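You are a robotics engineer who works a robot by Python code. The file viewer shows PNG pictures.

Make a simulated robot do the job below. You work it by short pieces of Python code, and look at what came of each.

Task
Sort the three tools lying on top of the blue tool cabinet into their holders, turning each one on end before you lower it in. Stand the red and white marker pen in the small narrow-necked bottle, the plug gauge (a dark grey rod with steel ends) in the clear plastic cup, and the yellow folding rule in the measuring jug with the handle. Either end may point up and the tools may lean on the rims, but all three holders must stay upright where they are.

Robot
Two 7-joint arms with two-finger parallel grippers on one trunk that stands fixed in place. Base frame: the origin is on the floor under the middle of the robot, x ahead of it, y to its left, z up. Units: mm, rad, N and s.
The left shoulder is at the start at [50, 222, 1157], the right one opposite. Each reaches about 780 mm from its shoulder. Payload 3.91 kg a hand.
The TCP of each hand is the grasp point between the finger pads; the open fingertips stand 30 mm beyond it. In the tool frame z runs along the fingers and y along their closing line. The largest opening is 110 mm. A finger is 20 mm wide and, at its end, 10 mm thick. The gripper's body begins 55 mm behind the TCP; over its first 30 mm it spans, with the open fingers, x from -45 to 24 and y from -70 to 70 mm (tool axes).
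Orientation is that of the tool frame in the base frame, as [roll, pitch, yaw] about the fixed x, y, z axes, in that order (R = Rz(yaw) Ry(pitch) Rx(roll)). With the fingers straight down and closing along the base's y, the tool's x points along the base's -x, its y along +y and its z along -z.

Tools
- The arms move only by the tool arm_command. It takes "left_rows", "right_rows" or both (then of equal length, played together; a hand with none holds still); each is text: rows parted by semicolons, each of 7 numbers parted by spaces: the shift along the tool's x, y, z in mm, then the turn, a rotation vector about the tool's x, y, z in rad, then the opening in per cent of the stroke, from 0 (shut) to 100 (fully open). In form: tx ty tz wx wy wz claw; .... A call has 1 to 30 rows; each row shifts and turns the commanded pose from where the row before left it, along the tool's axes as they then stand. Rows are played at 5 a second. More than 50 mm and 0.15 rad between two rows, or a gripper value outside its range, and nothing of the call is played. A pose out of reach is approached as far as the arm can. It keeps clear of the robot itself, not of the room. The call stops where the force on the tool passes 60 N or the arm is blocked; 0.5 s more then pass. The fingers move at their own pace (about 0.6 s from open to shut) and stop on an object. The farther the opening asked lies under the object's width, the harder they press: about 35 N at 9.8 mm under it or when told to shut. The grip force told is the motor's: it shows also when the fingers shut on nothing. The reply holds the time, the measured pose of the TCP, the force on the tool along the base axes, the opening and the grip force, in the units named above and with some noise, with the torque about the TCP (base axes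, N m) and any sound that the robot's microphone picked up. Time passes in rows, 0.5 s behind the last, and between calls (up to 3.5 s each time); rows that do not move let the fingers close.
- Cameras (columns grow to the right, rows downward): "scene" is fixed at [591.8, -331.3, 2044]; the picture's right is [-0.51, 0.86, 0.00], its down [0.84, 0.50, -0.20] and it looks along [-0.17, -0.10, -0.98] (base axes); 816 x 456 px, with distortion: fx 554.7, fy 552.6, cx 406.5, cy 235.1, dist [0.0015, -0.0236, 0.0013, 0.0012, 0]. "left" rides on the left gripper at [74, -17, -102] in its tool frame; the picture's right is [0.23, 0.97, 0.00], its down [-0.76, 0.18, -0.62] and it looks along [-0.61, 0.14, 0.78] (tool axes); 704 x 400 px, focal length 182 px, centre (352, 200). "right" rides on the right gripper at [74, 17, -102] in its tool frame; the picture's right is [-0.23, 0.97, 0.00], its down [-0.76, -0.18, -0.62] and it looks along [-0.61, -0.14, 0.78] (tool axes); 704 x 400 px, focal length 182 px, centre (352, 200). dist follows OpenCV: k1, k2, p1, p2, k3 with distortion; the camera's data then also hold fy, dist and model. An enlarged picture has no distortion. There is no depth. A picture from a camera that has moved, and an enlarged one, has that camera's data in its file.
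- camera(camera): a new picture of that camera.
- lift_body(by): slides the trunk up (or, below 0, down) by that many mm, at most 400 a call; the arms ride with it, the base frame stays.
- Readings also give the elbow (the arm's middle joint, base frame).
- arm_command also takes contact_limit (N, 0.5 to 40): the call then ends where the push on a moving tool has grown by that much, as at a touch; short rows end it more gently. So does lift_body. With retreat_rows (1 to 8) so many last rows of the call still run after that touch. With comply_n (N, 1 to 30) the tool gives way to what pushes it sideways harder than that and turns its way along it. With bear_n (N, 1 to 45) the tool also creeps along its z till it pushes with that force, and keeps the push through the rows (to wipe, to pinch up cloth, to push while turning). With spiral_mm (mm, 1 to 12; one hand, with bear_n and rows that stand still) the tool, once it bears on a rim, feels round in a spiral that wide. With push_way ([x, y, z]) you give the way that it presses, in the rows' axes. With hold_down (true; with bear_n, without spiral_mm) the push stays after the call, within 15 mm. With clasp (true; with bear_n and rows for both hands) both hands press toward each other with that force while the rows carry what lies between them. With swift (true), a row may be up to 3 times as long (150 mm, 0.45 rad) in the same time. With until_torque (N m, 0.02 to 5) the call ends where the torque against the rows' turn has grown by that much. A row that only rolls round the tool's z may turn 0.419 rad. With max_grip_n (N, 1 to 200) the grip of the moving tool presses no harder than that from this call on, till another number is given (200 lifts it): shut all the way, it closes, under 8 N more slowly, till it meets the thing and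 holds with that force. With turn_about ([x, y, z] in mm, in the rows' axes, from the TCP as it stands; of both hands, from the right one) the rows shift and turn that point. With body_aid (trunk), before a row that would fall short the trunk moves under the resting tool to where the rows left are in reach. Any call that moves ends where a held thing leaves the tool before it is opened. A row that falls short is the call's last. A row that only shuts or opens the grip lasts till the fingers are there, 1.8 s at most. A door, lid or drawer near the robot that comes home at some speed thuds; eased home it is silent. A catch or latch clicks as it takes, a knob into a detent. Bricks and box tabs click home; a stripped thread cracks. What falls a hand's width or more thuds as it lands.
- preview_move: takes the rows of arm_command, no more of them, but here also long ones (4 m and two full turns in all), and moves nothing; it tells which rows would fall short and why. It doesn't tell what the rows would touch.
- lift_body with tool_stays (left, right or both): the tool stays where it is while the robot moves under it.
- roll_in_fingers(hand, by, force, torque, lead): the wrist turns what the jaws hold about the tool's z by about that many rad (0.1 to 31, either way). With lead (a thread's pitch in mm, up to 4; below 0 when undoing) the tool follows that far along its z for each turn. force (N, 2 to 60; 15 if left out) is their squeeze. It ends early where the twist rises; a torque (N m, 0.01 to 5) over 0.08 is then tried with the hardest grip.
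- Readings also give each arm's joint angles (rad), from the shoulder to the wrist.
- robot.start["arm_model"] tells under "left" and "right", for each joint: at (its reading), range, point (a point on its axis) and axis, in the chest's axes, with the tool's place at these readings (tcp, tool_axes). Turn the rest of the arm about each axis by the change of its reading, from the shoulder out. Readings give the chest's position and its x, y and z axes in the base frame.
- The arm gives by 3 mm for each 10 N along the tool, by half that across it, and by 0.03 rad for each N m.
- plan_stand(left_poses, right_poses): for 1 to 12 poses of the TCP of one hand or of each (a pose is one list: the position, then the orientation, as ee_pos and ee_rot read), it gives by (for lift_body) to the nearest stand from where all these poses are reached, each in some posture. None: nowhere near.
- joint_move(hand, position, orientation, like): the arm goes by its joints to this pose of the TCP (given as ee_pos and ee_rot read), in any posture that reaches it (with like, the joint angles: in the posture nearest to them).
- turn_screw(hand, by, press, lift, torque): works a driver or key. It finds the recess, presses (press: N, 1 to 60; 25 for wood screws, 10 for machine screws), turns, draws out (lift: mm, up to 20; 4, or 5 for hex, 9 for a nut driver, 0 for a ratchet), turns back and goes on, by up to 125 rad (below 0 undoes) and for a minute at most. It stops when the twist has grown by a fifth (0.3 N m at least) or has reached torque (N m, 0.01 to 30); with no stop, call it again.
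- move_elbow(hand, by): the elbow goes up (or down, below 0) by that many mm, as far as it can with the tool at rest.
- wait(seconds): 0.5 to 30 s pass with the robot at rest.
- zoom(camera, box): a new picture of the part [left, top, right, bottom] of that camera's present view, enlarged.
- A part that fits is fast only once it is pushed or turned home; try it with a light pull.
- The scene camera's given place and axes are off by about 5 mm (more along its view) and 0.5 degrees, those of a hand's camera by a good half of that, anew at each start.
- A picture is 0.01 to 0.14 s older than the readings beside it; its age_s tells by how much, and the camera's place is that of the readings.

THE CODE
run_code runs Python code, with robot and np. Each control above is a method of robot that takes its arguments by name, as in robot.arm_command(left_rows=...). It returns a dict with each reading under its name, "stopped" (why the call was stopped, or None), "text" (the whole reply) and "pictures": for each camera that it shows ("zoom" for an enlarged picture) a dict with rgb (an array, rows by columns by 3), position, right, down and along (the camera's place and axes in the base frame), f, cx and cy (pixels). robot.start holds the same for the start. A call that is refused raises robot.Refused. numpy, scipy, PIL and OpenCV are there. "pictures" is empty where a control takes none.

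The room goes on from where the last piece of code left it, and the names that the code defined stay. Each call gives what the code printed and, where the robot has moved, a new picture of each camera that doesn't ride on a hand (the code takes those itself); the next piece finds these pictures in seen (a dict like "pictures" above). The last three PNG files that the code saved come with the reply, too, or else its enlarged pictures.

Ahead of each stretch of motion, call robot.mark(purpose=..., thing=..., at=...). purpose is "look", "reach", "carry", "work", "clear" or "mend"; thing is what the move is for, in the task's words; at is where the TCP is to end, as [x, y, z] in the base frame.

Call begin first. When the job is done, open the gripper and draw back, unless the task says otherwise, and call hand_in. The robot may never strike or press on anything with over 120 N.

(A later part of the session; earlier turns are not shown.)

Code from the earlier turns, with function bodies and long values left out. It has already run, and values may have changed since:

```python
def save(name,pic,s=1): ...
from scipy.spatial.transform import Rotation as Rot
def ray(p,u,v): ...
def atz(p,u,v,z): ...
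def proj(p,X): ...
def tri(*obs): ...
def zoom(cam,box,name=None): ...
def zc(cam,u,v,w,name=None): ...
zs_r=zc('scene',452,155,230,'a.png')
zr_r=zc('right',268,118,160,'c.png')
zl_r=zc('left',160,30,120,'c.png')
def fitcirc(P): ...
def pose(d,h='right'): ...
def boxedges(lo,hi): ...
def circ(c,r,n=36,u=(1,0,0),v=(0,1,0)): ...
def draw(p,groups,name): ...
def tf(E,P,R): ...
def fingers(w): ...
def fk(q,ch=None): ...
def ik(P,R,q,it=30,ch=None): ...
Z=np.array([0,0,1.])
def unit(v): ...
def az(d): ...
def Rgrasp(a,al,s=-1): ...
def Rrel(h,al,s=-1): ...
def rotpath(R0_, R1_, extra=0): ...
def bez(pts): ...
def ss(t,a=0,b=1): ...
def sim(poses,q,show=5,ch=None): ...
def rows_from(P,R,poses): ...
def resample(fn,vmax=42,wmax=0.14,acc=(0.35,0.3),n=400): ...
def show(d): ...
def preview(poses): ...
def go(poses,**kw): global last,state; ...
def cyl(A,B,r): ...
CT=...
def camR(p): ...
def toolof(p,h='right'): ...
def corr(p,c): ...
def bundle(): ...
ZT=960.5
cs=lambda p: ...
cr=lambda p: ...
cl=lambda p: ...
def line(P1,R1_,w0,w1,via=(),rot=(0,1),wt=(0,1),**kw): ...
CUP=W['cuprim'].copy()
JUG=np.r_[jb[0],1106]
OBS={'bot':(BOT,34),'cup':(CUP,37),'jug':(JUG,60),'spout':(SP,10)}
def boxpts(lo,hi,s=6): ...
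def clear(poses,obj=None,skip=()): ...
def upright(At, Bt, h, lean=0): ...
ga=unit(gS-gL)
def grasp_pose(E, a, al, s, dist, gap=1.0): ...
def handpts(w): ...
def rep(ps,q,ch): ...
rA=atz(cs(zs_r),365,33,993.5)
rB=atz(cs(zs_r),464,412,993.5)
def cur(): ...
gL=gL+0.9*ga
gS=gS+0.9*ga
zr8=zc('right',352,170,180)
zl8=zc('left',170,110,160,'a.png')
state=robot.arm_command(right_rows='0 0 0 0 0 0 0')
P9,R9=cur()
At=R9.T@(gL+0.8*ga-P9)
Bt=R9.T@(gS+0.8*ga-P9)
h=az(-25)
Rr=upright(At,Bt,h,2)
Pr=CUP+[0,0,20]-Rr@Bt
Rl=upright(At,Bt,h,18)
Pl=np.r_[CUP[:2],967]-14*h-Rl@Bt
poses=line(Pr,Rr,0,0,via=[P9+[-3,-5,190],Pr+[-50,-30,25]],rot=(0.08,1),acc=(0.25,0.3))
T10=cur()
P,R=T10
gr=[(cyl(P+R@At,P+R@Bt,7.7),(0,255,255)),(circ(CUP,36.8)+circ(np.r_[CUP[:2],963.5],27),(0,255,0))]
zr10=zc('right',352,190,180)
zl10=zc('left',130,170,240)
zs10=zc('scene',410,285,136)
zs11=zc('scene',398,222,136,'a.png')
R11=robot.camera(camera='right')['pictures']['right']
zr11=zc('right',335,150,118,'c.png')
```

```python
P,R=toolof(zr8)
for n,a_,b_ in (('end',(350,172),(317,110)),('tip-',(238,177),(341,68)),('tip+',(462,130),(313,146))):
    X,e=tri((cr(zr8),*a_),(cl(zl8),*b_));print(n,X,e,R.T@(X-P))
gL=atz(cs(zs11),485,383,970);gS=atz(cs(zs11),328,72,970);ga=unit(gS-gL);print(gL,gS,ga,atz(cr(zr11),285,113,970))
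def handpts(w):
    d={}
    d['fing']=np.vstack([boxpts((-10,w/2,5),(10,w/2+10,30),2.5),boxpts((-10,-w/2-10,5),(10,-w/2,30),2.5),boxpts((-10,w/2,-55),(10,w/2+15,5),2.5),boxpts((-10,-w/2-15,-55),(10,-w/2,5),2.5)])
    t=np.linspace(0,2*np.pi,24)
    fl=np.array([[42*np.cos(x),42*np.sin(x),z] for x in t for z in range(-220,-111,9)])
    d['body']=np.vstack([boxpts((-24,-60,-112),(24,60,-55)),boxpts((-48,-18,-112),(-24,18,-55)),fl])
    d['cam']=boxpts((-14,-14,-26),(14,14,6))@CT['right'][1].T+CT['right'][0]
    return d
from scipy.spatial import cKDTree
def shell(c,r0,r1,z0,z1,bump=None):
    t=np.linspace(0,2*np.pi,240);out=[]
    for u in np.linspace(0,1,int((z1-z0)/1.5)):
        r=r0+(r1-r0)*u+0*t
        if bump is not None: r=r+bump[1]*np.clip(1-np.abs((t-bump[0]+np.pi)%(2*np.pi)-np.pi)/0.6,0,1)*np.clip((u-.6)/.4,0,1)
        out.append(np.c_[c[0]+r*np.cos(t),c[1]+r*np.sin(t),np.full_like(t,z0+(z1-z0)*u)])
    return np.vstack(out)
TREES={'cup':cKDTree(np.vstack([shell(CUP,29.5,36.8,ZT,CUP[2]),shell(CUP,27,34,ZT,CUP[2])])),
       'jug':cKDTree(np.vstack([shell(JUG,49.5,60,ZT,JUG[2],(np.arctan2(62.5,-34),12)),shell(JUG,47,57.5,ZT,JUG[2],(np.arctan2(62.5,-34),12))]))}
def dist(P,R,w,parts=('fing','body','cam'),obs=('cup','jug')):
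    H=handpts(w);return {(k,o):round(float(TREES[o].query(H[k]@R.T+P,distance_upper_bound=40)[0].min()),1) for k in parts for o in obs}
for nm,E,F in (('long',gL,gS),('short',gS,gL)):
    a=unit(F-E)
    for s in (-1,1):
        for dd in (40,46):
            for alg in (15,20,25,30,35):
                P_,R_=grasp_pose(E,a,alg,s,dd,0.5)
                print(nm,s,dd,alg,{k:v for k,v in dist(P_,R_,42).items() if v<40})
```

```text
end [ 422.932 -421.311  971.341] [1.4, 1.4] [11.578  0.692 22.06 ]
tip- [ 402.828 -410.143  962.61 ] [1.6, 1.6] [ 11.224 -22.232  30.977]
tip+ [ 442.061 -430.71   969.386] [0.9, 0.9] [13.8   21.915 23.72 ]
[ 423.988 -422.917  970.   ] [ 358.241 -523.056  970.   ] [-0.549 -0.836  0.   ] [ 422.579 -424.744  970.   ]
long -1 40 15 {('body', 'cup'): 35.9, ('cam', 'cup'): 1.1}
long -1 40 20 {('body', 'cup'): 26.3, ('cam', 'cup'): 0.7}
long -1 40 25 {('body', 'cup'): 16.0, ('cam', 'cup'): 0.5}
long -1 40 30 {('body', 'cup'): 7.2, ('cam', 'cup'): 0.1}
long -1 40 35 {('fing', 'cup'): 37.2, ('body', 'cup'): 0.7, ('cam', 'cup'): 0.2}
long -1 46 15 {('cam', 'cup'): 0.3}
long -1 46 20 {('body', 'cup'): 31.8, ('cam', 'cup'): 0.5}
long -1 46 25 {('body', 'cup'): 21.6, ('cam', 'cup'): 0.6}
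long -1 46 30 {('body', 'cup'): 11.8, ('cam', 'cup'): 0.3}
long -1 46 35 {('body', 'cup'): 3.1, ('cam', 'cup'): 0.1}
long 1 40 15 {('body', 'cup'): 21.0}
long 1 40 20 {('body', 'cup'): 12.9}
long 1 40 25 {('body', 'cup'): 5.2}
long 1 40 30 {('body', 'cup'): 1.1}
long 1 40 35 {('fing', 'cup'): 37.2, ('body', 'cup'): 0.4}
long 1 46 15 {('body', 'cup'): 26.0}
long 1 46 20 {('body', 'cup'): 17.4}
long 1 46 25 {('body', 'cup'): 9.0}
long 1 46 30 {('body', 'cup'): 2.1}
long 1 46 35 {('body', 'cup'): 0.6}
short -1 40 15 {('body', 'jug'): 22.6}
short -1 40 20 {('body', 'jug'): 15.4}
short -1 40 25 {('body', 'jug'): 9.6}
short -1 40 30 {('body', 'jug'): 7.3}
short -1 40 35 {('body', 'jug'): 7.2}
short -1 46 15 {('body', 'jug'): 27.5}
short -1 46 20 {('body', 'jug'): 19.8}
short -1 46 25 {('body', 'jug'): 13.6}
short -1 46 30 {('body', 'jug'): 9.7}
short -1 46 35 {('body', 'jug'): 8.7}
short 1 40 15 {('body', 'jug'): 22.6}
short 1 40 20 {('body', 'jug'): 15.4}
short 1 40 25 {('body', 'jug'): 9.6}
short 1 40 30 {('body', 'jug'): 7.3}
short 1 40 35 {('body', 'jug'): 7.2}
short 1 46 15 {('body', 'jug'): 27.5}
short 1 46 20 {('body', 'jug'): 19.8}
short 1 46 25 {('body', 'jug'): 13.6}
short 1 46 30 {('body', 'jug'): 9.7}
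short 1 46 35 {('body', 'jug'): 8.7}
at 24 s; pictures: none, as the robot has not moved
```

```python
qn=np.array(state['right_joint angles']);chn=np.array(state['chest position'])
a0=unit(gL-gS);dd=49
for yaw in (0,-3):
    a=Rot.from_rotvec(Z*np.radians(yaw)).apply(a0);E=gS+a0*dd-a*dd;F=E+a*120
    for alg in (50,40,45):
        Pg,Rg=grasp_pose(E,a,alg,1,dd,0.3);print(yaw,alg,Pg,{k:v for k,v in dist(Pg,Rg,40).items() if v<40})
Ppre=Pg+[0,0,45]+10*a
pa=line(Ppre,Rg,0,40,via=[Ppre+[5,45,70]],rot=(0,.9),wt=(0,.6))
print(len(pa),[min(dist(*p).values()) for p in pa]);qg=rep(pa+[(Pg,Rg,40)],qn,chn)
At,Bt=Rg.T@(E-Pg),Rg.T@(F-Pg)
for hd in (-25,20,0):
    h=az(hd);Rr=upright(At,Bt,h,2);Pr=CUP+[0,0,20]-Rr@Bt
    f=rotpath(Rg,Rr);b=bez([Pg,Pg+[0,10,150],Pr+[-50,-40,25],Pr]);print(hd,f.tw,f.sw)
    ps=resample(lambda t:(b(t),f(ss(t,.08,1)),22));print(len(ps),[min(dist(*p).values()) for p in ps]);rep(ps,qg,chn)
preview(pa[::2]+[pa[-1],(Pg,Rg,40)]+ps[::2]+[ps[-1]])
for lam in (0,5,10,15):
    for drop in (4,8,12,16):
        best=[]
        for fx in range(-16,12,2):
            Rl=upright(At,Bt,h,lam);Pl=np.r_[CUP[:2],963.5+drop+7*np.sin(np.radians(lam))]+fx*h-Rl@Bt
            best.append((dist(Pl,Rl,27,('fing',),('cup',))[('fing','cup')],fx))
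        print(lam,drop,max(best))
```

```text
0 50 [ 376.956 -494.551  987.744] {('body', 'jug'): 10.0}
0 40 [ 377.862 -493.172  990.209] {('body', 'jug'): 9.6}
0 45 [ 377.368 -493.924  989.084] {('body', 'jug'): 9.9}
-3 50 [ 376.316 -494.106  987.744] {('body', 'jug'): 14.2}
-3 40 [ 377.292 -492.776  990.209] {('body', 'jug'): 14.0}
-3 45 [ 376.759 -493.502  989.084] {('body', 'jug'): 14.4}
10 [inf, inf, inf, inf, inf, inf, inf, 16.4, 7.1, 5.5]
  errs 0 q [-0.35  1.22  0.67  1.51 -1.2   1.52 -1.14] elb [  34. -505. 1056.] minz 1056.0 margin [0.72 0.62 1.82 0.74 1.44 0.37 1.86] j6min 1.52 travel 2.5
-25 -2.0754562793632627 0.9127986435995922
21 [12.6, 8.0, 10.1, 38.5, inf, inf, inf, inf, inf, inf, inf, inf, inf, inf, inf, inf, inf, inf, inf, inf, inf]
  errs 0 q [-0.43  2.12  0.68  1.88 -1.72  1.23 -1.98] elb [ 132. -469. 1291.] minz 1059.0 margin [0.73 0.45 1.77 0.6  1.14 0.43 1.01] j6min 1.23 travel 3.8
20 -2.7123329159526497 0.4070525682184112
24 [12.6, 7.7, 9.2, 33.2, inf, inf, inf, inf, inf, inf, inf, inf, inf, inf, inf, inf, inf, inf, inf, inf, inf, inf, inf, inf]
  errs 4 q [-0.76  1.8   1.14  1.7  -1.35  1.16 -3.  ] elb [ 114. -507. 1203.] minz 1059.0 margin [0.4  0.76 1.42 0.81 1.51 0.43 0.  ] j6min 1.16 travel 4.8
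0 -2.442862268221198 0.6392319220461741
23 [12.6, 8.1, 8.8, 33.9, inf, inf, inf, inf, inf, inf, inf, inf, inf, inf, inf, inf, inf, inf, inf, inf, inf, inf, inf]
  errs 0 q [-0.36  1.93  0.66  1.84 -1.54  1.07 -2.59] elb [ 106. -496. 1250.] minz 1059.0 margin [0.79 0.63 1.79 0.67 1.33 0.43 0.4 ] j6min 1.07 travel 4.1
every row is in reach
0 4 (0.3, 6)
0 8 (0.2, 8)
0 12 (0.5, 6)
0 16 (0.5, 8)
5 4 (0.7, 8)
5 8 (0.7, 10)
5 12 (1.2, 6)
5 16 (1.8, 4)
10 4 (0.7, 2)
10 8 (1.0, 0)
10 12 (1.6, -2)
10 16 (2.8, -2)
15 4 (0.7, -6)
15 8 (1.6, -8)
15 12 (2.6, -8)
15 16 (2.9, -10)
at 24 s; pictures: scene
```

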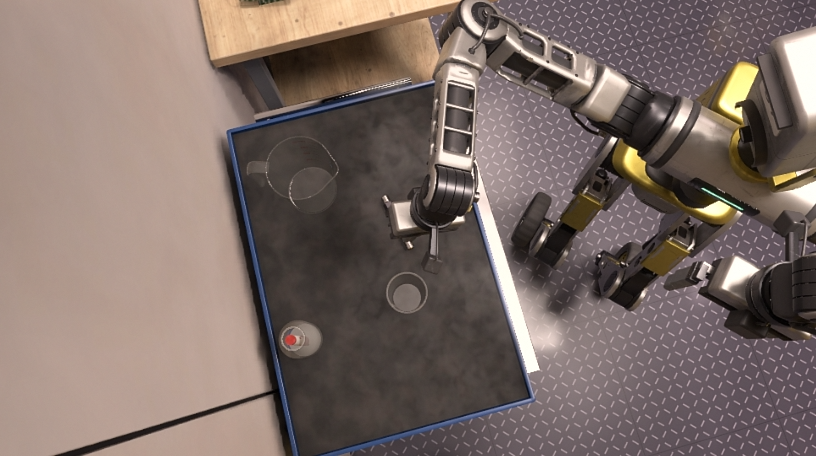

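```python
dd=48;alg=45
a=Rot.from_rotvec(Z*np.radians(-2)).apply(a0);E=gS+a0*dd-a*dd;F=E+a*120;side=np.cross(Z,a)
Pg,Rg=grasp_pose(E,a,alg,1,dd,0.3)
Ppre=Pg+[0,0,40]+20*a+9*side
pa=line(Ppre,Rg,0,44,via=[Ppre+[10,45,55]],rot=(0,.95),wt=(0,.6))
print(len(pa),[min(dist(*p).values()) for p in pa]);r=preview(pa+[(Pg,Rg,44)])
if 'every row' in r['text'] and min(min(dist(*p).values()) for p in pa)>14:
    robot.mark(purpose='mend',thing='plug gauge',at=[float(x) for x in Pg])
    go(pa)
    T12=cur()
    zr12=zc('right',352,160,220)
    draw(cr(zr12),[(tf(fingers(state['right_width']+2),*toolof(zr12)),(0,255,0)),(cyl(gL,gS,7.7),(0,255,255))],'a.png')
    zs12=zc('scene',370,180,200,'b.png');zl12=zc('left',100,56,200,'c.png')
```

```text
10 [inf, inf, inf, inf, inf, inf, inf, 26.1, 17.2, 16.1]
every row is in reach
stopped None
clock 26.7
right_ee_pos [380.6, -471.4, 1028.8]
right_ee_rot [3.141, -0.787, 0.951]
right_ft_force [0.5, 0.4, -0.8]
right_wrist_torque [0.04, 0.03, 0.02]
right_width 43.6
right_gripper_force 0.1
right_joint angles [-0.377, 1.279, 0.733, 1.587, -1.152, 1.522, -1.035]
right_elbow [35.0, -512.1, 1075.0]
chest position [-0.1, 0.5, 1146.6]
right joints allow a turn about the tool's z of [4.014, -1.92]
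rows 10 err [ 0.402  1.107 -0.04 ] [-0.003  0.001  0.003]
at 27 s; pictures: scene, a.png, b.png, c.png
```

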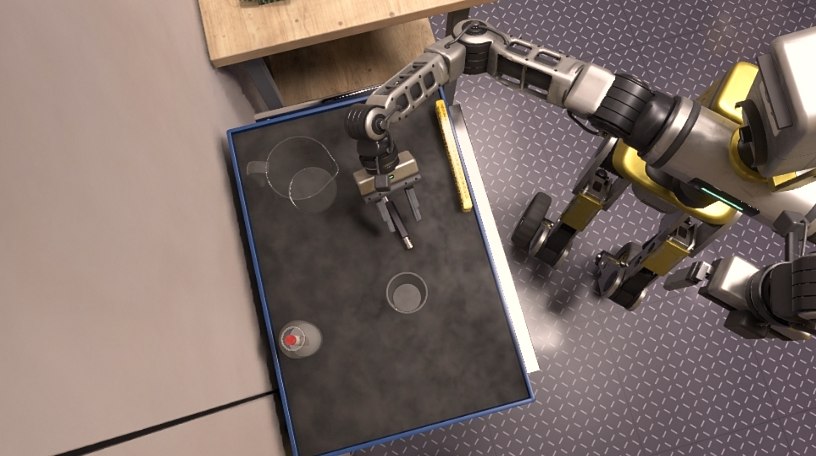

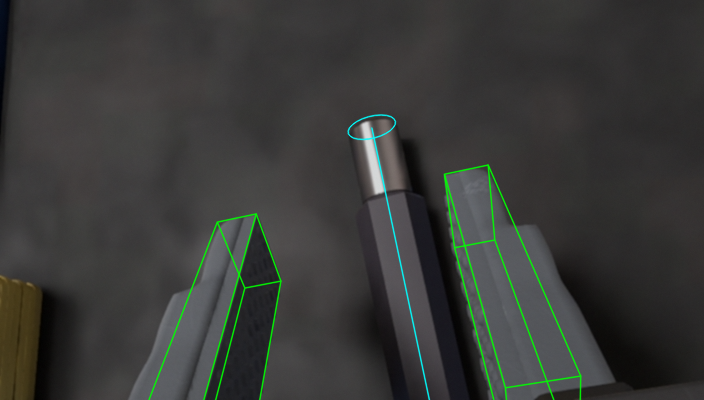

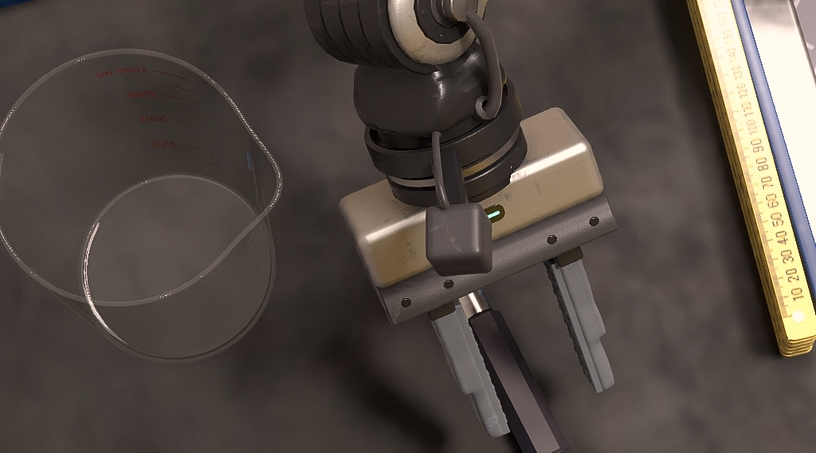

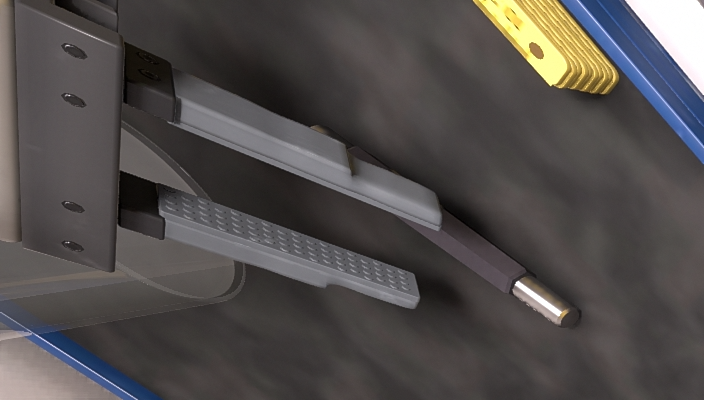

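```python
Pg2=Pg-0.8*side
pb=line(Pg2,Rg,44,44,via=[Pg2+[0,0,18]+6*a+1*side],vmax=18)
print([min(dist(*p).values()) for p in pb])
go(pb)
T13=cur();print(T13[0])
zr13=zc('right',352,160,220)
draw(cr(zr13),[(tf(fingers(state['right_width']+2),*toolof(zr13)),(0,255,0)),(cyl(gL,gS,7.7),(0,255,255))],'a.png')
zs13=zc('scene',370,190,200,'b.png');zl13=zc('left',120,56,140,'c.png')
```

```text
[16.2, 14.5, 12.4, 11.7, 11.8, 12.0]
stopped None
clock 28.2
right_ee_pos [376.8, -496.2, 988.9]
right_ee_rot [3.141, -0.784, 0.959]
right_ft_force [0.2, 0.2, -0.4]
right_wrist_torque [0.03, -0.05, 0.01]
right_width 43.6
right_gripper_force 0.1
right_joint angles [-0.379, 1.248, 0.661, 1.485, -1.164, 1.51, -1.18]
right_elbow [31.8, -507.8, 1066.7]
chest position [-0.1, 0.5, 1146.6]
right joints allow a turn about the tool's z of [4.189, -1.745]
rows 6 err [-0.635 -1.441 -0.662] [ 0.002 -0.001 -0.002]
[ 376.429 -496.385  988.422]
at 28 s; pictures: scene, a.png, b.png, c.png
```

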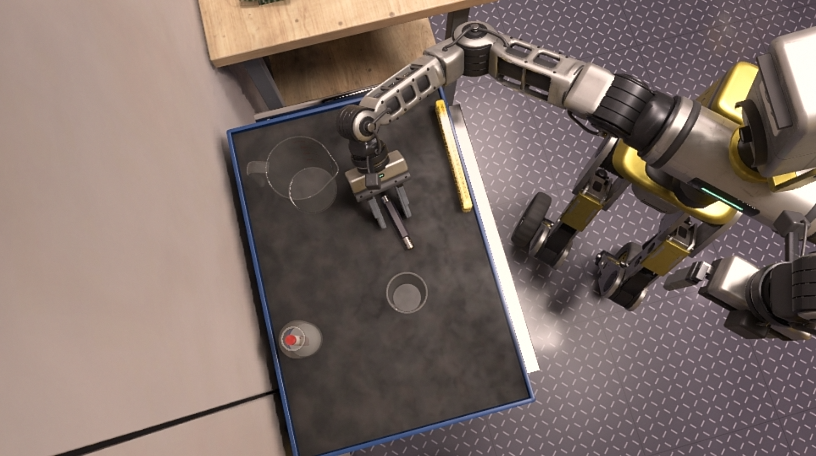

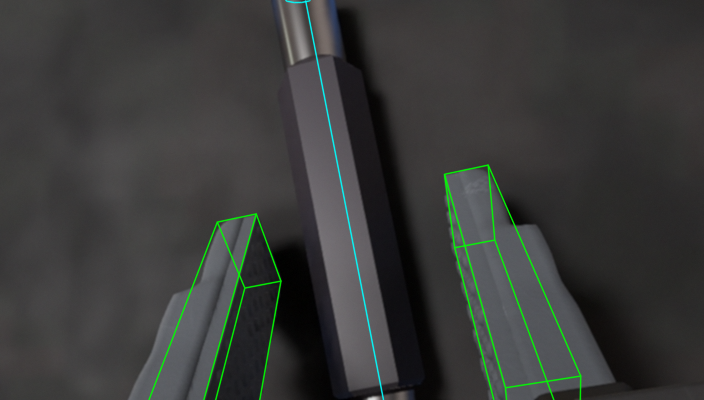

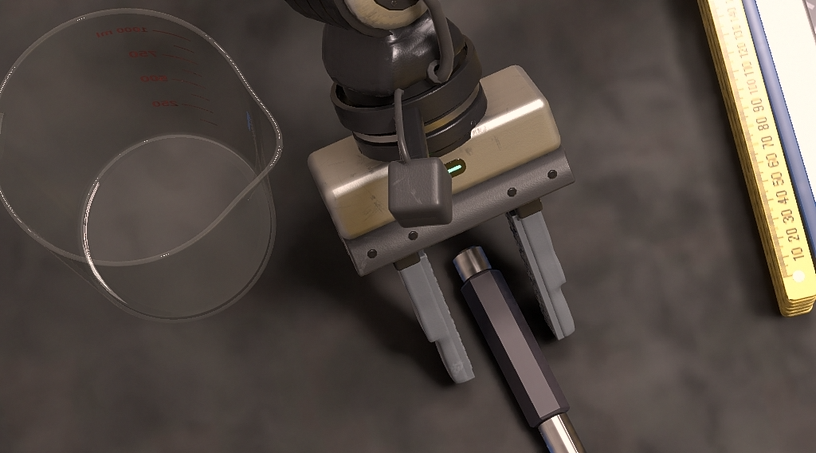

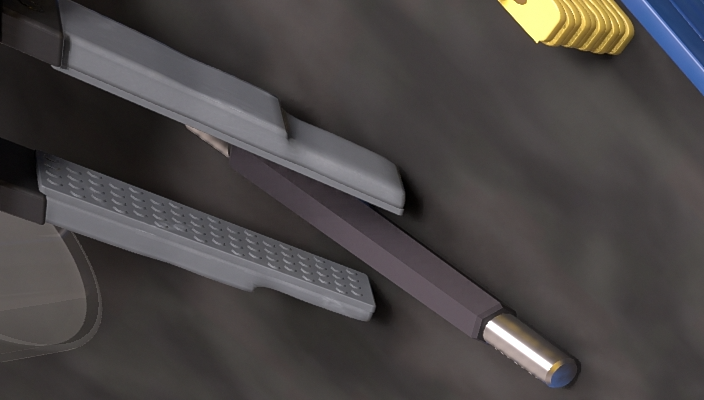

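```python
zr13b=zc('right',345,110,118)
P,R=T13
gr=[(tf(fingers(state['right_width']+2),P,R),(0,255,0)),(cyl(gL,gS,7.7),(0,255,255))]
draw(cl(zl13),gr,'a.png');draw(cr(zr13b),gr,'b.png')
print(tri((cs(zs11),485,383),(cl(zl13),563,374)))
print(tri((cs(zs13),559,341),(cl(zl13),402,215)),P+R@[10,-22.8,30])
print(tri((cs(zs13),474,378),(cl(zl13),375,304)),P+R@[10,22.8,30])
```

```text
(array([ 425.161, -422.16 ,  970.169]), [1.3, 1.3])
(array([ 376.77 , -458.573,  975.023]), [1.1, 1.1]) [ 374.035 -460.143  974.258]
(array([ 413.772, -485.468,  974.052]), [0.9, 0.9]) [ 411.344 -486.362  974.267]
at 28 s; pictures: a.png, b.png
```

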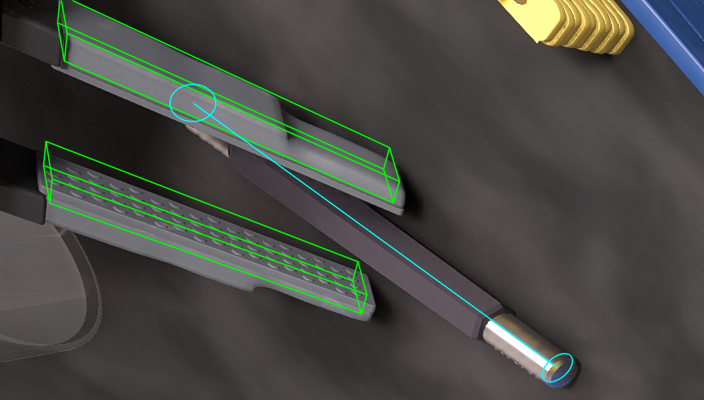

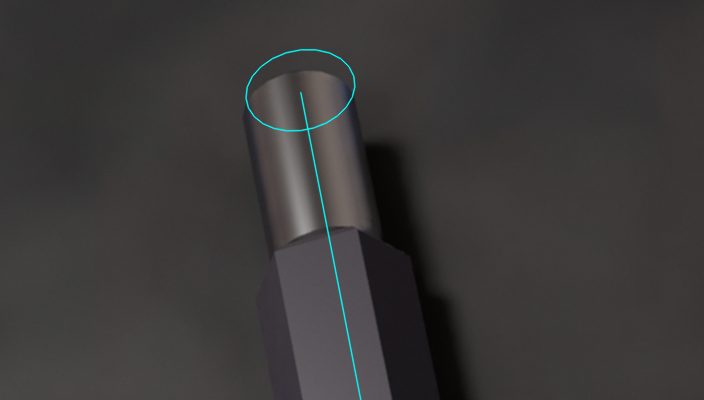

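```python
state=robot.arm_command(right_rows='0 0 0 0 0 0 0');show(state)
P14,R14=cur()
zr14=zc('right',352,150,260,'a.png');zs14=zc('scene',398,222,136,'b.png');zl14=zc('left',120,56,140,'c.png')
```

```text
stopped None
clock 28.8
right_ee_pos [377.0, -496.2, 989.1]
right_ee_rot [3.141, -0.784, 0.961]
right_ft_force [1.0, 0.3, -0.4]
right_wrist_torque [0.02, -0.01, 0.02]
right_width 21.1
right_gripper_force 35.4
right_joint angles [-0.377, 1.25, 0.661, 1.485, -1.164, 1.508, -1.18]
right_elbow [31.8, -507.8, 1066.7]
chest position [-0.1, 0.5, 1146.6]
left_mean force [0.37, 0.21, 0.07]
right_mean force [-0.06, 0.1, 0.13]
right joints allow a turn about the tool's z of [4.189, -1.745]
at 29 s; pictures: scene, a.png, b.png, c.png
```

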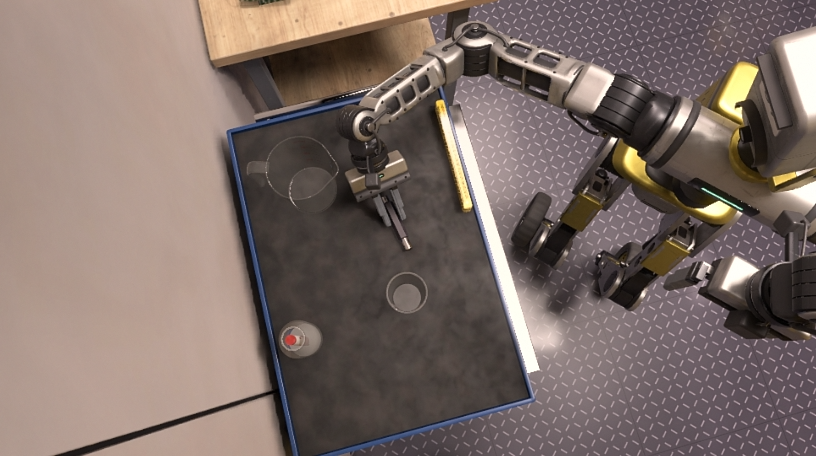

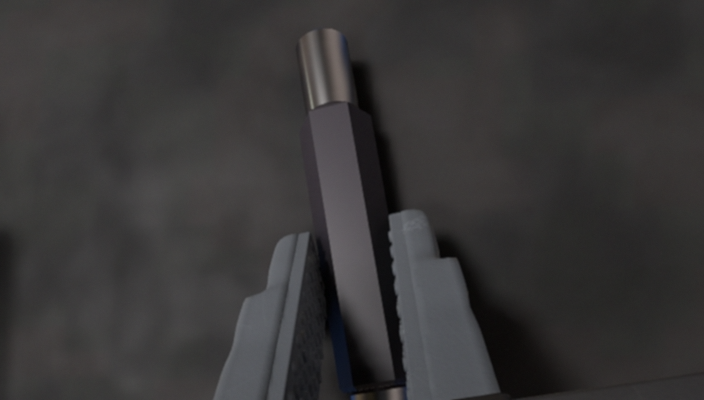

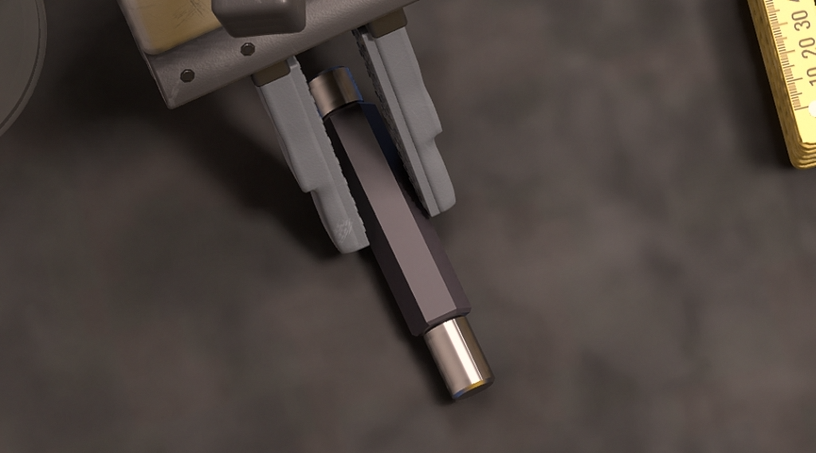

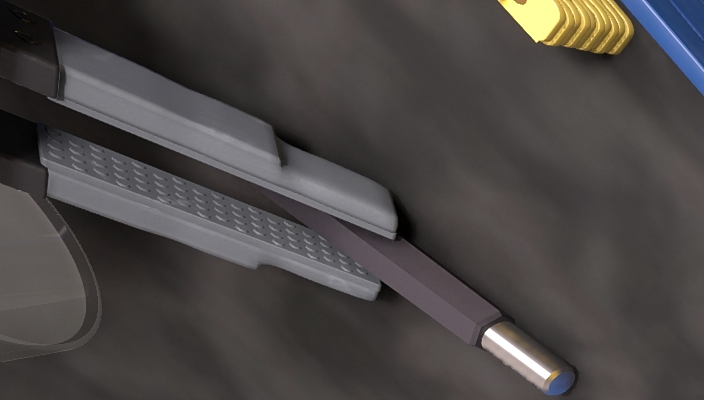

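```python
gL2=atz(cs(zs14),472,390,970);gS2=atz(cs(zs14),328,75,970)
At=R14.T@(gS2-1.8*a-P14);Bt=R14.T@(gL2-1.8*a-P14);print(At,Bt);At[1]=Bt[1]=0
h=az(-15);Rr=upright(At,Bt,h,2);Pr=CUP+[0,0,15]-Rr@Bt
robot.mark(purpose='carry',thing='plug gauge',at=[float(x) for x in Pr-[0,0,100]])
go(line(P14+[0,0,25]+9*a+9*side,R14,0,0,via=[P14+[0,0,12]],vmax=14))
zr15=zc('right',352,150,260,'a.png');zl15=zc('left',120,56,140,'c.png')
```

```text
[-36.819   0.518 -10.161] [47.46   1.331 74.022]
stopped None
clock 30.3
right_ee_pos [375.6, -483.8, 1015.2]
right_ee_rot [3.14, -0.783, 0.957]
right_ft_force [0.2, 0.6, -1.3]
right_wrist_torque [-0.03, 0.04, -0.02]
right_width 21.0
right_gripper_force 35.1
right_joint angles [-0.377, 1.253, 0.728, 1.552, -1.169, 1.543, -1.091]
right_elbow [33.8, -510.5, 1067.8]
chest position [-0.0, 0.4, 1146.6]
right joints allow a turn about the tool's z of [4.189, -1.92]
rows 5 err [1.315 0.519 1.054] [-0.001 -0.001  0.001]
at 30 s; pictures: scene, a.png, c.png
```

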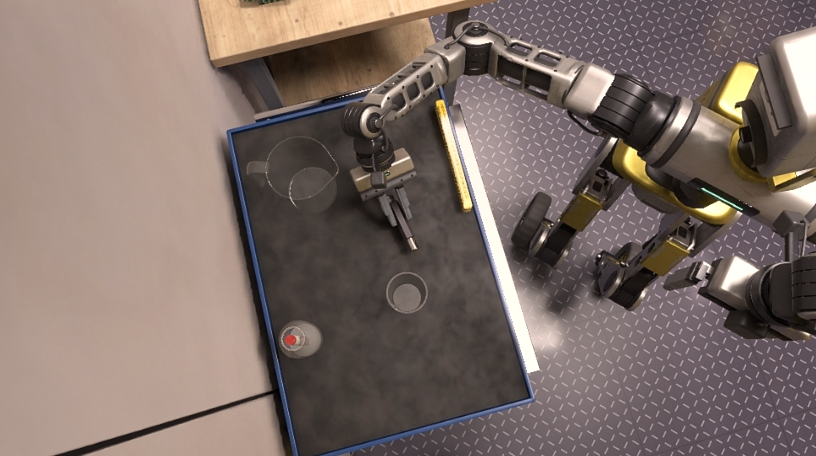

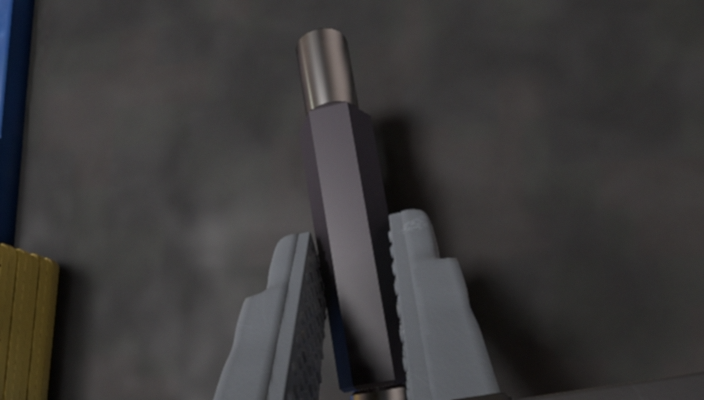

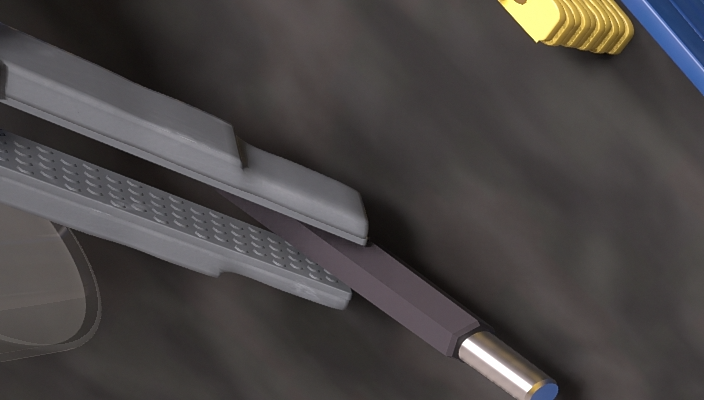

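```python
P15,R15=cur()
Rr=upright(At,Bt,h,3);Pr=CUP+[0,0,18]-Rr@Bt
Rm_=upright(At,Bt,h,10);Pm_=CUP+[0,0,-45]-4*h-Rm_@Bt
f=rotpath(R15,Rr);f3=rotpath(Rr,Rm_);print(f.tw,f.sw)
b=bez([P15,P15+[0,15,130],Pr+[-25,-25,45],Pr+[0,0,25],Pr])
def fn(t):
    if t<.85: u=t/.85;return b(u),f(ss(u,.04,.97)),0
    u=(t-.85)/.15;return Pr+(Pm_-Pr)*u,f3(ss(u,.25,1)),0
ps=resample(fn,vmax=28,acc=(0.35,0.2));print(len(ps),[min(dist(p[0],p[1],22).values()) for p in ps])
ob=np.linspace(At,Bt,30);print([round(TREES['cup'].query(ob@p[1].T+p[0])[0].min()-10) for p in ps])
rep(ps,np.array(state['right_joint angles']),chn)
r=preview(ps)
if 'every row' in r['text'] and min(TREES['cup'].query(ob@p[1].T+p[0])[0].min()-10 for p in ps)>12:
    go(ps)
    P,R=T16=cur()
    gr=[(cyl(P+R@At,P+R@Bt,7.7),(0,255,255)),(circ(CUP,36.8)+circ(np.r_[CUP[:2],963.5],27),(0,255,0)),(tf(fingers(22),P,R),(255,255,0))]
    zr16=zc('right',352,140,300);zl16=zc('left',170,150,160);zs16=zc('scene',410,285,136)
    draw(cr(zr16),gr,'a.png');draw(cl(zl16),gr,'b.png');draw(cs(zs16),gr,'c.png')
```

```text
-2.2024669885659507 0.810850236055241
25 [13.4, 11.2, 18.2, inf, inf, inf, inf, inf, inf, inf, inf, inf, inf, inf, inf, inf, inf, inf, inf, inf, inf, inf, 28.9, 20.9, 18.0]
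[48, 45, 39, 31, 32, 38, 43, 46, 48, 49, 48, 46, 44, 41, 39, 36, 34, 33, 33, 32, 23, 22, 18, 17, 17]
  errs 0 q [-0.5   2.08  0.59  1.83 -1.61  1.07 -2.22] elb [ 138. -476. 1274.] minz 1070.0 margin [0.65 0.49 1.79 0.63 1.18 0.43 0.77] j6min 1.07 travel 4.3
every row is in reach
stopped None
clock 35.7
right_ee_pos [501.3, -378.3, 1100.4]
right_ee_rot [3.14, 0.611, 2.88]
right_ft_force [0.2, -0.1, -1.2]
right_wrist_torque [0.0, 0.01, -0.03]
right_width 21.0
right_gripper_force 34.7
right_joint angles [-0.538, 2.044, 0.651, 1.847, -1.642, 1.108, -2.222]
right_elbow [139.7, -483.4, 1263.3]
chest position [-0.1, -0.6, 1147.1]
right joints allow a turn about the tool's z of [5.236, -0.698]
rows 25 err [-1.639  0.356 -1.482] [-0.002  0.001 -0.   ]
at 36 s; pictures: scene, a.png, b.png, c.png
```

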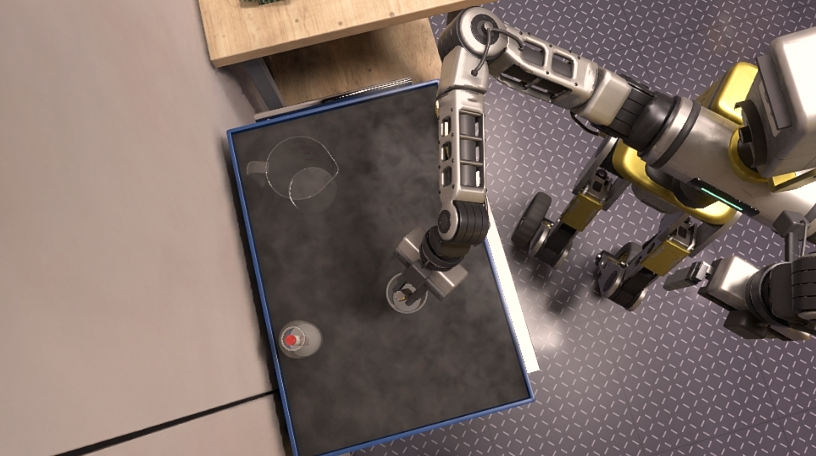

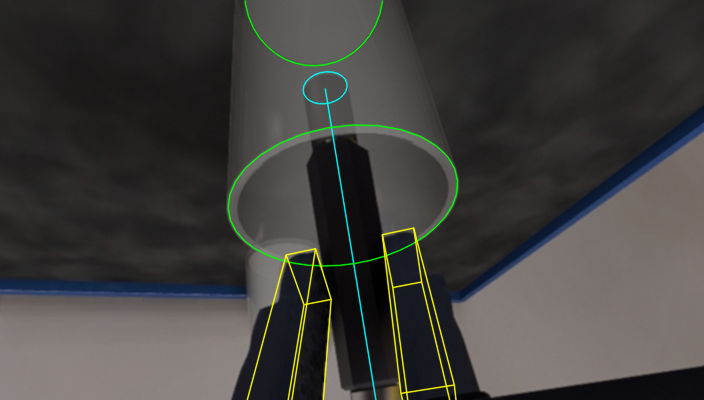

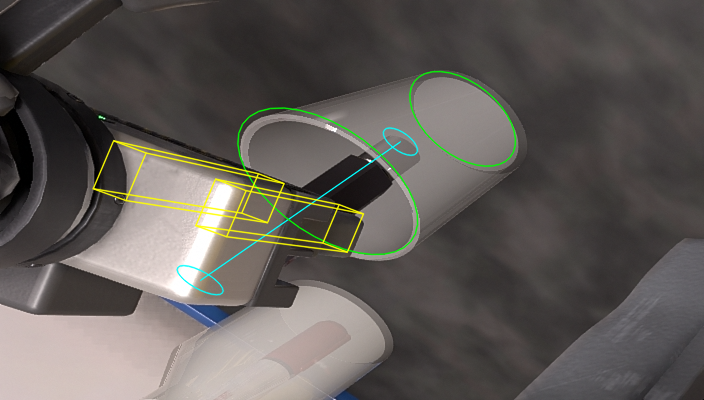

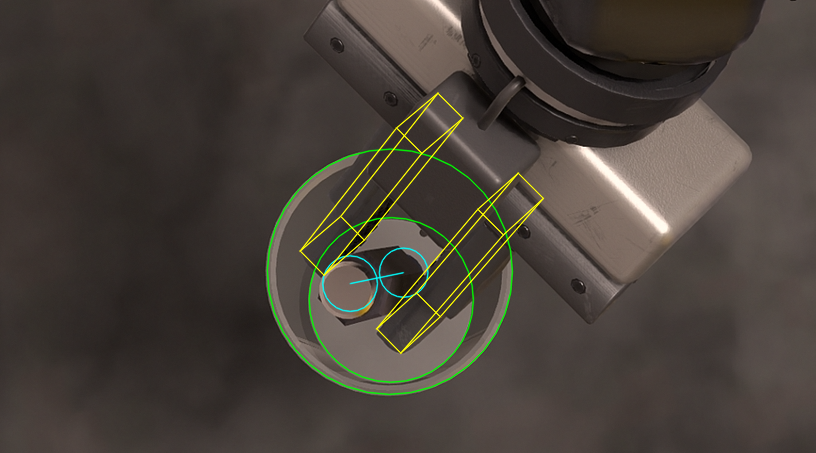

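```python
def fingpts(w):
    out=[]
    for (z0,z1,th) in ((5,30,10),(-55,5,15)):
        X=boxpts((-10,0,z0),(10,th,z1),1.25);r=3
        ex=np.maximum(np.abs(X[:,0])-(10-r),0);ey=np.maximum(X[:,1]-(th-r),0)
        X=X[np.hypot(ex,ey)<=r+.2];X[:,1]+=w/2;out+=[X,X*[1,-1,1]]
    return np.vstack(out)
def cupclr(P,R,w):
    X=fingpts(w)@R.T+P;r=np.linalg.norm(X[:,:2]-CUP[:2],axis=1);dz=X[:,2]-CUP[2]
    rin=34+np.minimum(dz,0)*7/96
    return np.where(dz<0,rin-r,np.hypot(np.maximum(np.maximum(34-r,r-37),0),dz)).min()
for lam in (12,15,18,20):
    for drop in (0,3,6,9,12):
        best=[]
        for fx in range(-17,6):
            Rl=upright(At,Bt,h,lam);Pl=np.r_[CUP[:2],963.5+drop+7*np.sin(np.radians(lam))]+fx*h-Rl@Bt
            best.append((round(cupclr(Pl,Rl,26),1),fx))
        print(lam,drop,max(best))
```

```text
12 0 (np.float64(1.4), -2)
12 3 (np.float64(2.2), -3)
12 6 (np.float64(2.6), -4)
12 9 (np.float64(3.4), -4)
12 12 (np.float64(3.8), -5)
15 0 (np.float64(2.0), -7)
15 3 (np.float64(2.6), -7)
15 6 (np.float64(3.1), -8)
15 9 (np.float64(3.6), -8)
15 12 (np.float64(4.1), -9)
18 0 (np.float64(2.6), -11)
18 3 (np.float64(2.9), -11)
18 6 (np.float64(3.5), -12)
18 9 (np.float64(3.9), -12)
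18 12 (np.float64(4.3), -13)
20 0 (np.float64(2.8), -14)
20 3 (np.float64(3.3), -14)
20 6 (np.float64(3.6), -15)
20 9 (np.float64(4.1), -15)
20 12 (np.float64(4.5), -15)
at 36 s; pictures: none, as the robot has not moved
```

```python
lam=18;Rl=upright(At,Bt,h,lam);Pl=np.r_[CUP[:2],963.5+2.5+7*np.sin(np.radians(lam))]-12*h-Rl@Bt
ps=line(Pl,Rl,0,0,rot=(0,.7),vmax=12);print([round(cupclr(p[0],p[1],22),1) for p in ps])
robot.mark(purpose='carry',thing='plug gauge',at=[float(x) for x in Pl])
go(ps)
P,R=T17=cur()
gr=[(cyl(P+R@At,P+R@Bt,7.7),(0,255,255)),(circ(CUP,36.8)+circ(np.r_[CUP[:2],963.5],27),(0,255,0))]
zr17=zc('right',352,150,300);zl17=zc('left',170,150,160);zs17=zc('scene',410,285,136)
draw(cr(zr17),gr,'a.png');draw(cl(zl17),gr,'b.png');draw(cs(zs17),gr,'c.png')
```

```text
[np.float64(16.4), np.float64(13.4), np.float64(8.4), np.float64(7.4), np.float64(5.6), np.float64(4.8), np.float64(4.5)]
stopped None
clock 37.5
right_ee_pos [508.6, -380.1, 1056.2]
right_ee_rot [3.138, 0.475, 2.881]
right_ft_force [0.4, 0.2, -1.6]
right_wrist_torque [-0.02, 0.03, -0.02]
right_width 21.0
right_gripper_force 34.8
right_joint angles [-0.675, 2.093, 0.661, 1.751, -1.545, 1.087, -2.288]
right_elbow [158.4, -474.4, 1257.8]
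chest position [-0.1, -0.6, 1146.6]
right joints allow a turn about the tool's z of [5.236, -0.698]
rows 7 err [ 0.746 -0.798  0.764] [-0.002 -0.003 -0.001]
at 38 s; pictures: scene, a.png, b.png, c.png
```

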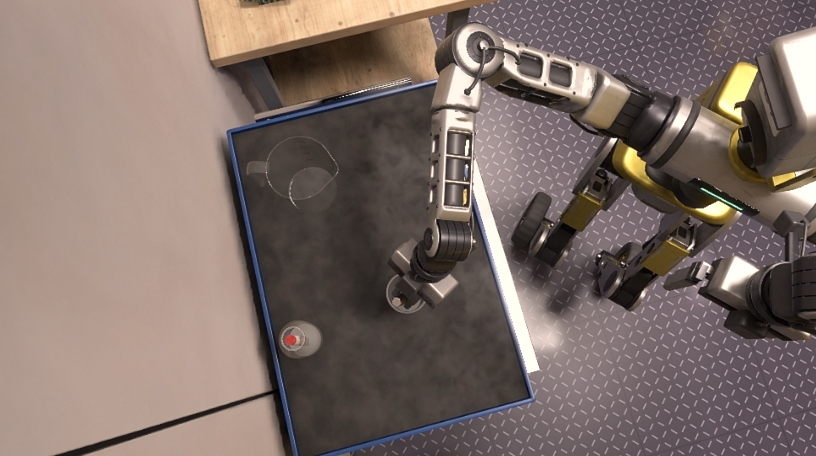

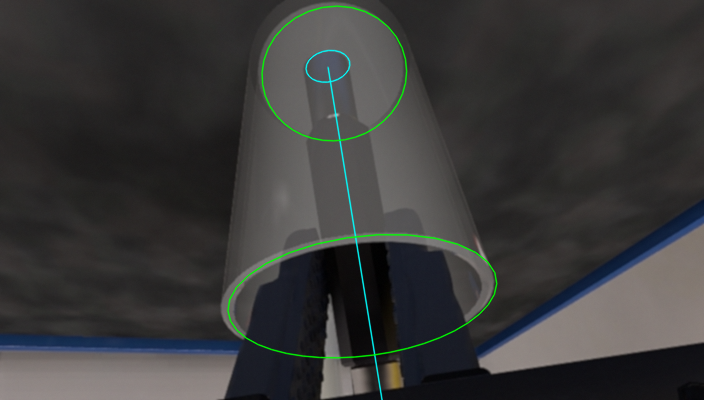

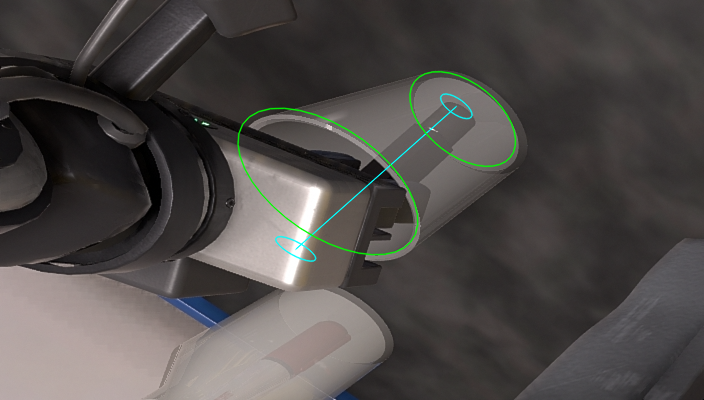

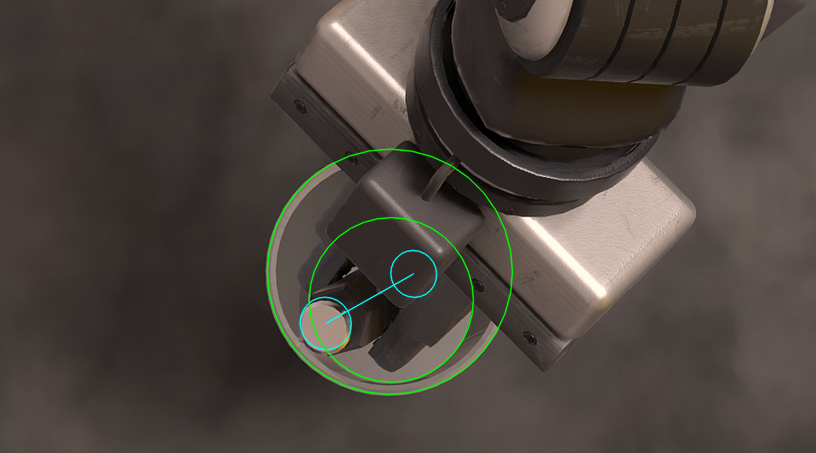

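```python
P17,R17=cur()
Pc=P17+[0,0,62]-16*h
ps=[(P17,R17,25.5)]*3+line(Pc,R17,25.5,25.5,via=[P17+[0,0,30]-5*h],vmax=18,acc=(0.3,0.8))
print([round(cupclr(*p),1) for p in ps])
robot.mark(purpose='clear',thing='plug gauge',at=[float(x) for x in Pc])
go(ps)
gr=[(circ(CUP,36.8)+circ(np.r_[CUP[:2],963.5],27),(0,255,0))]
zl18=zc('left',170,150,160);zs18=zc('scene',410,285,136)
draw(cl(zl18),gr,'b.png');draw(cs(zs18),gr,'c.png')
```

```text
[np.float64(2.7), np.float64(2.7), np.float64(2.7), np.float64(3.2), np.float64(4.2), np.float64(6.9), np.float64(11.9), np.float64(23.2), np.float64(29.1)]
stopped None
clock 40.0
right_ee_pos [493.6, -375.5, 1119.1]
right_ee_rot [3.138, 0.475, 2.881]
right_ft_force [0.3, -0.2, 0.0]
right_wrist_torque [0.01, -0.03, -0.01]
right_width 24.7
right_gripper_force 0.1
right_joint angles [-0.536, 2.103, 0.691, 1.744, -1.447, 1.23, -2.335]
right_elbow [146.5, -472.3, 1276.9]
chest position [-0.2, -0.5, 1146.6]
right joints allow a turn about the tool's z of [5.585, -0.524]
rows 9 err [0.18  1.508 0.12 ] [-0.001  0.     0.   ]
at 40 s; pictures: scene, b.png, c.png
```

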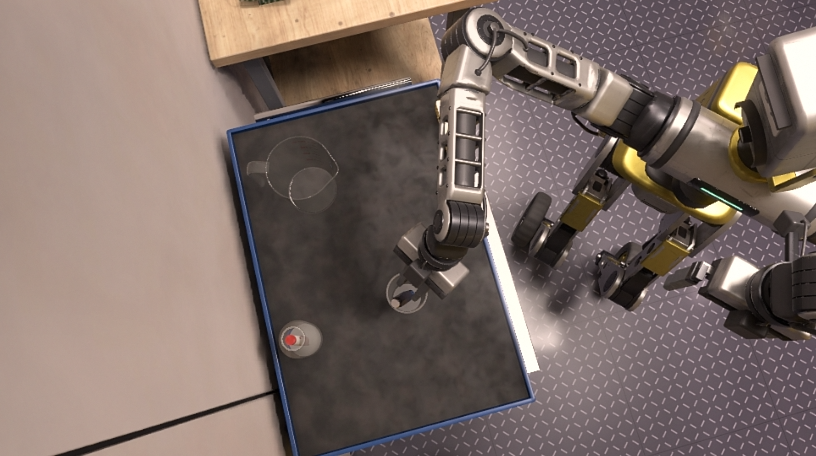

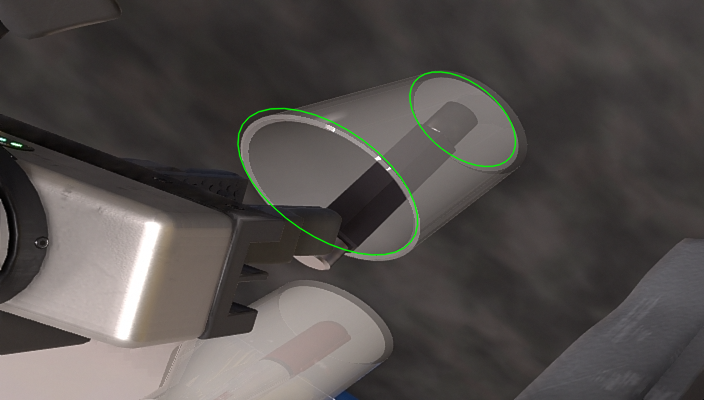

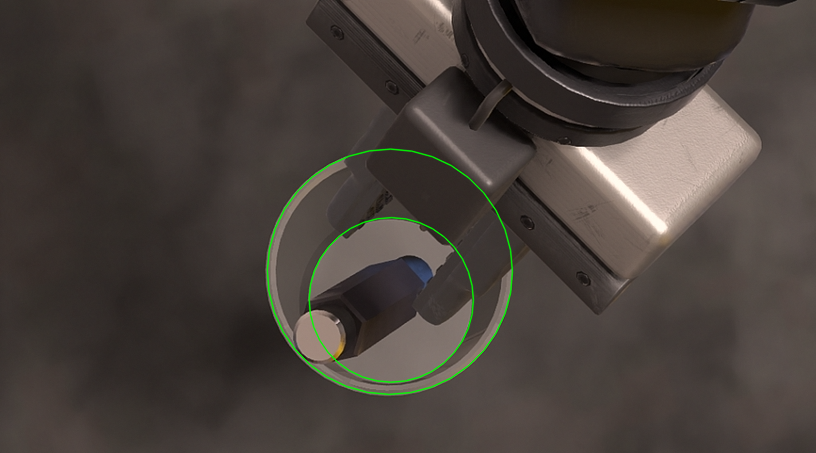

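```python
def plane(p,a_,b_):
    o,d1=ray(p,*a_);_,d2=ray(p,*b_);n=unit(np.cross(d1,d2));return n,n@o
def hit(p,uv,pl):
    o,d=ray(p,*uv);return o+d*(pl[1]-pl[0]@o)/(pl[0]@d)
pl=plane(cs(zs_r),(367,0),(493,453))
print('lip',hit(cl(zl_r),(370,0),pl),hit(cl(zl_r),(704,385),pl),hit(cr(zr_r),(70,0),pl),hit(cr(zr_r),(704,368),pl))
ra=unit(rA-rB);rE=rB-[0,0,16];rF=rA-[0,0,16];print(ra)
OBS['gauge']=(np.r_[CUP[:2],1082]+30*h,12)
alr=35
Rg=Rgrasp(ra,alr,-1);A=np.radians(alr)
Pg=rB+ra*(98-(30*np.sin(A)-10*np.cos(A))-4);Pg[2]=975+30*np.cos(A)+10*np.sin(A)
Ppre=Pg+[0,0,45]-8*ra
P18,R18=cur();qn=np.array(state['right_joint angles'])
f=rotpath(R18,Rg);print(f.tw,f.sw)
pa=line(Ppre,Rg,25.5,42,via=[P18+[-70,10,25],Ppre+[30,20,70]],rot=(0.03,.97),wt=(.2,.7))
clear(pa);qg=rep(pa+[(Pg,Rg,42)],qn,chn)
At,Bt=Rg.T@(rE-Pg),Rg.T@(rF-Pg)
for hd in (-30,-70,-50):
    hj=az(hd);Rj=upright(At,Bt,hj,3);Pj=JUG+[0,0,20]-Rj@Bt
    f=rotpath(Rg,Rj);b=bez([Pg,Pg+[10,-10,140],Pj+[-40,90,25],Pj]);print(hd,f.tw,f.sw)
    ps=resample(lambda t:(b(t),f(ss(t,.08,1)),16));clear(ps,np.linspace(At,Bt,30));print(len(ps));rep(ps,qg,chn)
preview(pa[::2]+[pa[-1],(Pg,Rg,42)]+ps[::2]+[ps[-1]]);print(len(pa))
```

```text
lip [ 269.969 -375.759  966.309] [ 349.296 -297.834  962.764] [ 100.462 -541.105  969.121] [ 332.586 -313.656  961.09 ]
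[-0.727 -0.687  0.   ]
1.9894662043435254 0.9406542389300685
{('fing', 'cup'): (30.2, 0), ('fing', 'gauge'): (29.3, 0)}
  errs 0 q [-0.18  2.18 -0.08  2.21 -1.31  1.61 -0.16] elb [ 100. -467. 1308.] minz 1274.0 margin [0.64 0.32 1.88 0.3  1.41 0.23 0.67] j6min 1.25 travel 5.4
-30 1.5865446223523196 1.1863734922028908
{('fing', 'top'): (23.4, 0), ('obj', 'top'): (25.9, 0), ('obj', 'jug'): (19.2, 15), ('obj', 'spout'): (25.3, 15)}
19
  errs 0 q [ 0.37  2.01 -0.05  1.35 -1.46  1.1   0.29] elb [  23. -491. 1272.] minz 1272.0 margin [1.   0.24 2.44 0.3  1.39 0.27 2.67] j6min 1.10 travel 4.1
-70 2.243337944161703 0.8180267013851017
{('fing', 'top'): (23.2, 0), ('obj', 'top'): (25.7, 0), ('obj', 'jug'): (20.0, 21), ('obj', 'spout'): (24.2, 18)}
22
  errs 0 q [-0.06  2.29  0.06  1.35 -1.68  1.29  1.16] elb [  82. -445. 1342.] minz 1313.0 margin [1.   0.12 2.48 0.3  1.18 0.26 1.83] j6min 1.29 travel 4.5
-50 1.9317027159187536 1.011075877882231
{('fing', 'top'): (22.9, 0), ('obj', 'top'): (25.4, 0), ('obj', 'jug'): (20.0, 20), ('obj', 'spout'): (25.3, 17)}
21
  errs 0 q [ 0.19  2.14 -0.01  1.42 -1.64  1.15  0.79] elb [  39. -472. 1308.] minz 1308.0 margin [0.99 0.18 2.48 0.3  1.22 0.26 2.2 ] j6min 1.15 travel 4.3
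every row is in reach
20
at 40 s; pictures: scene
```

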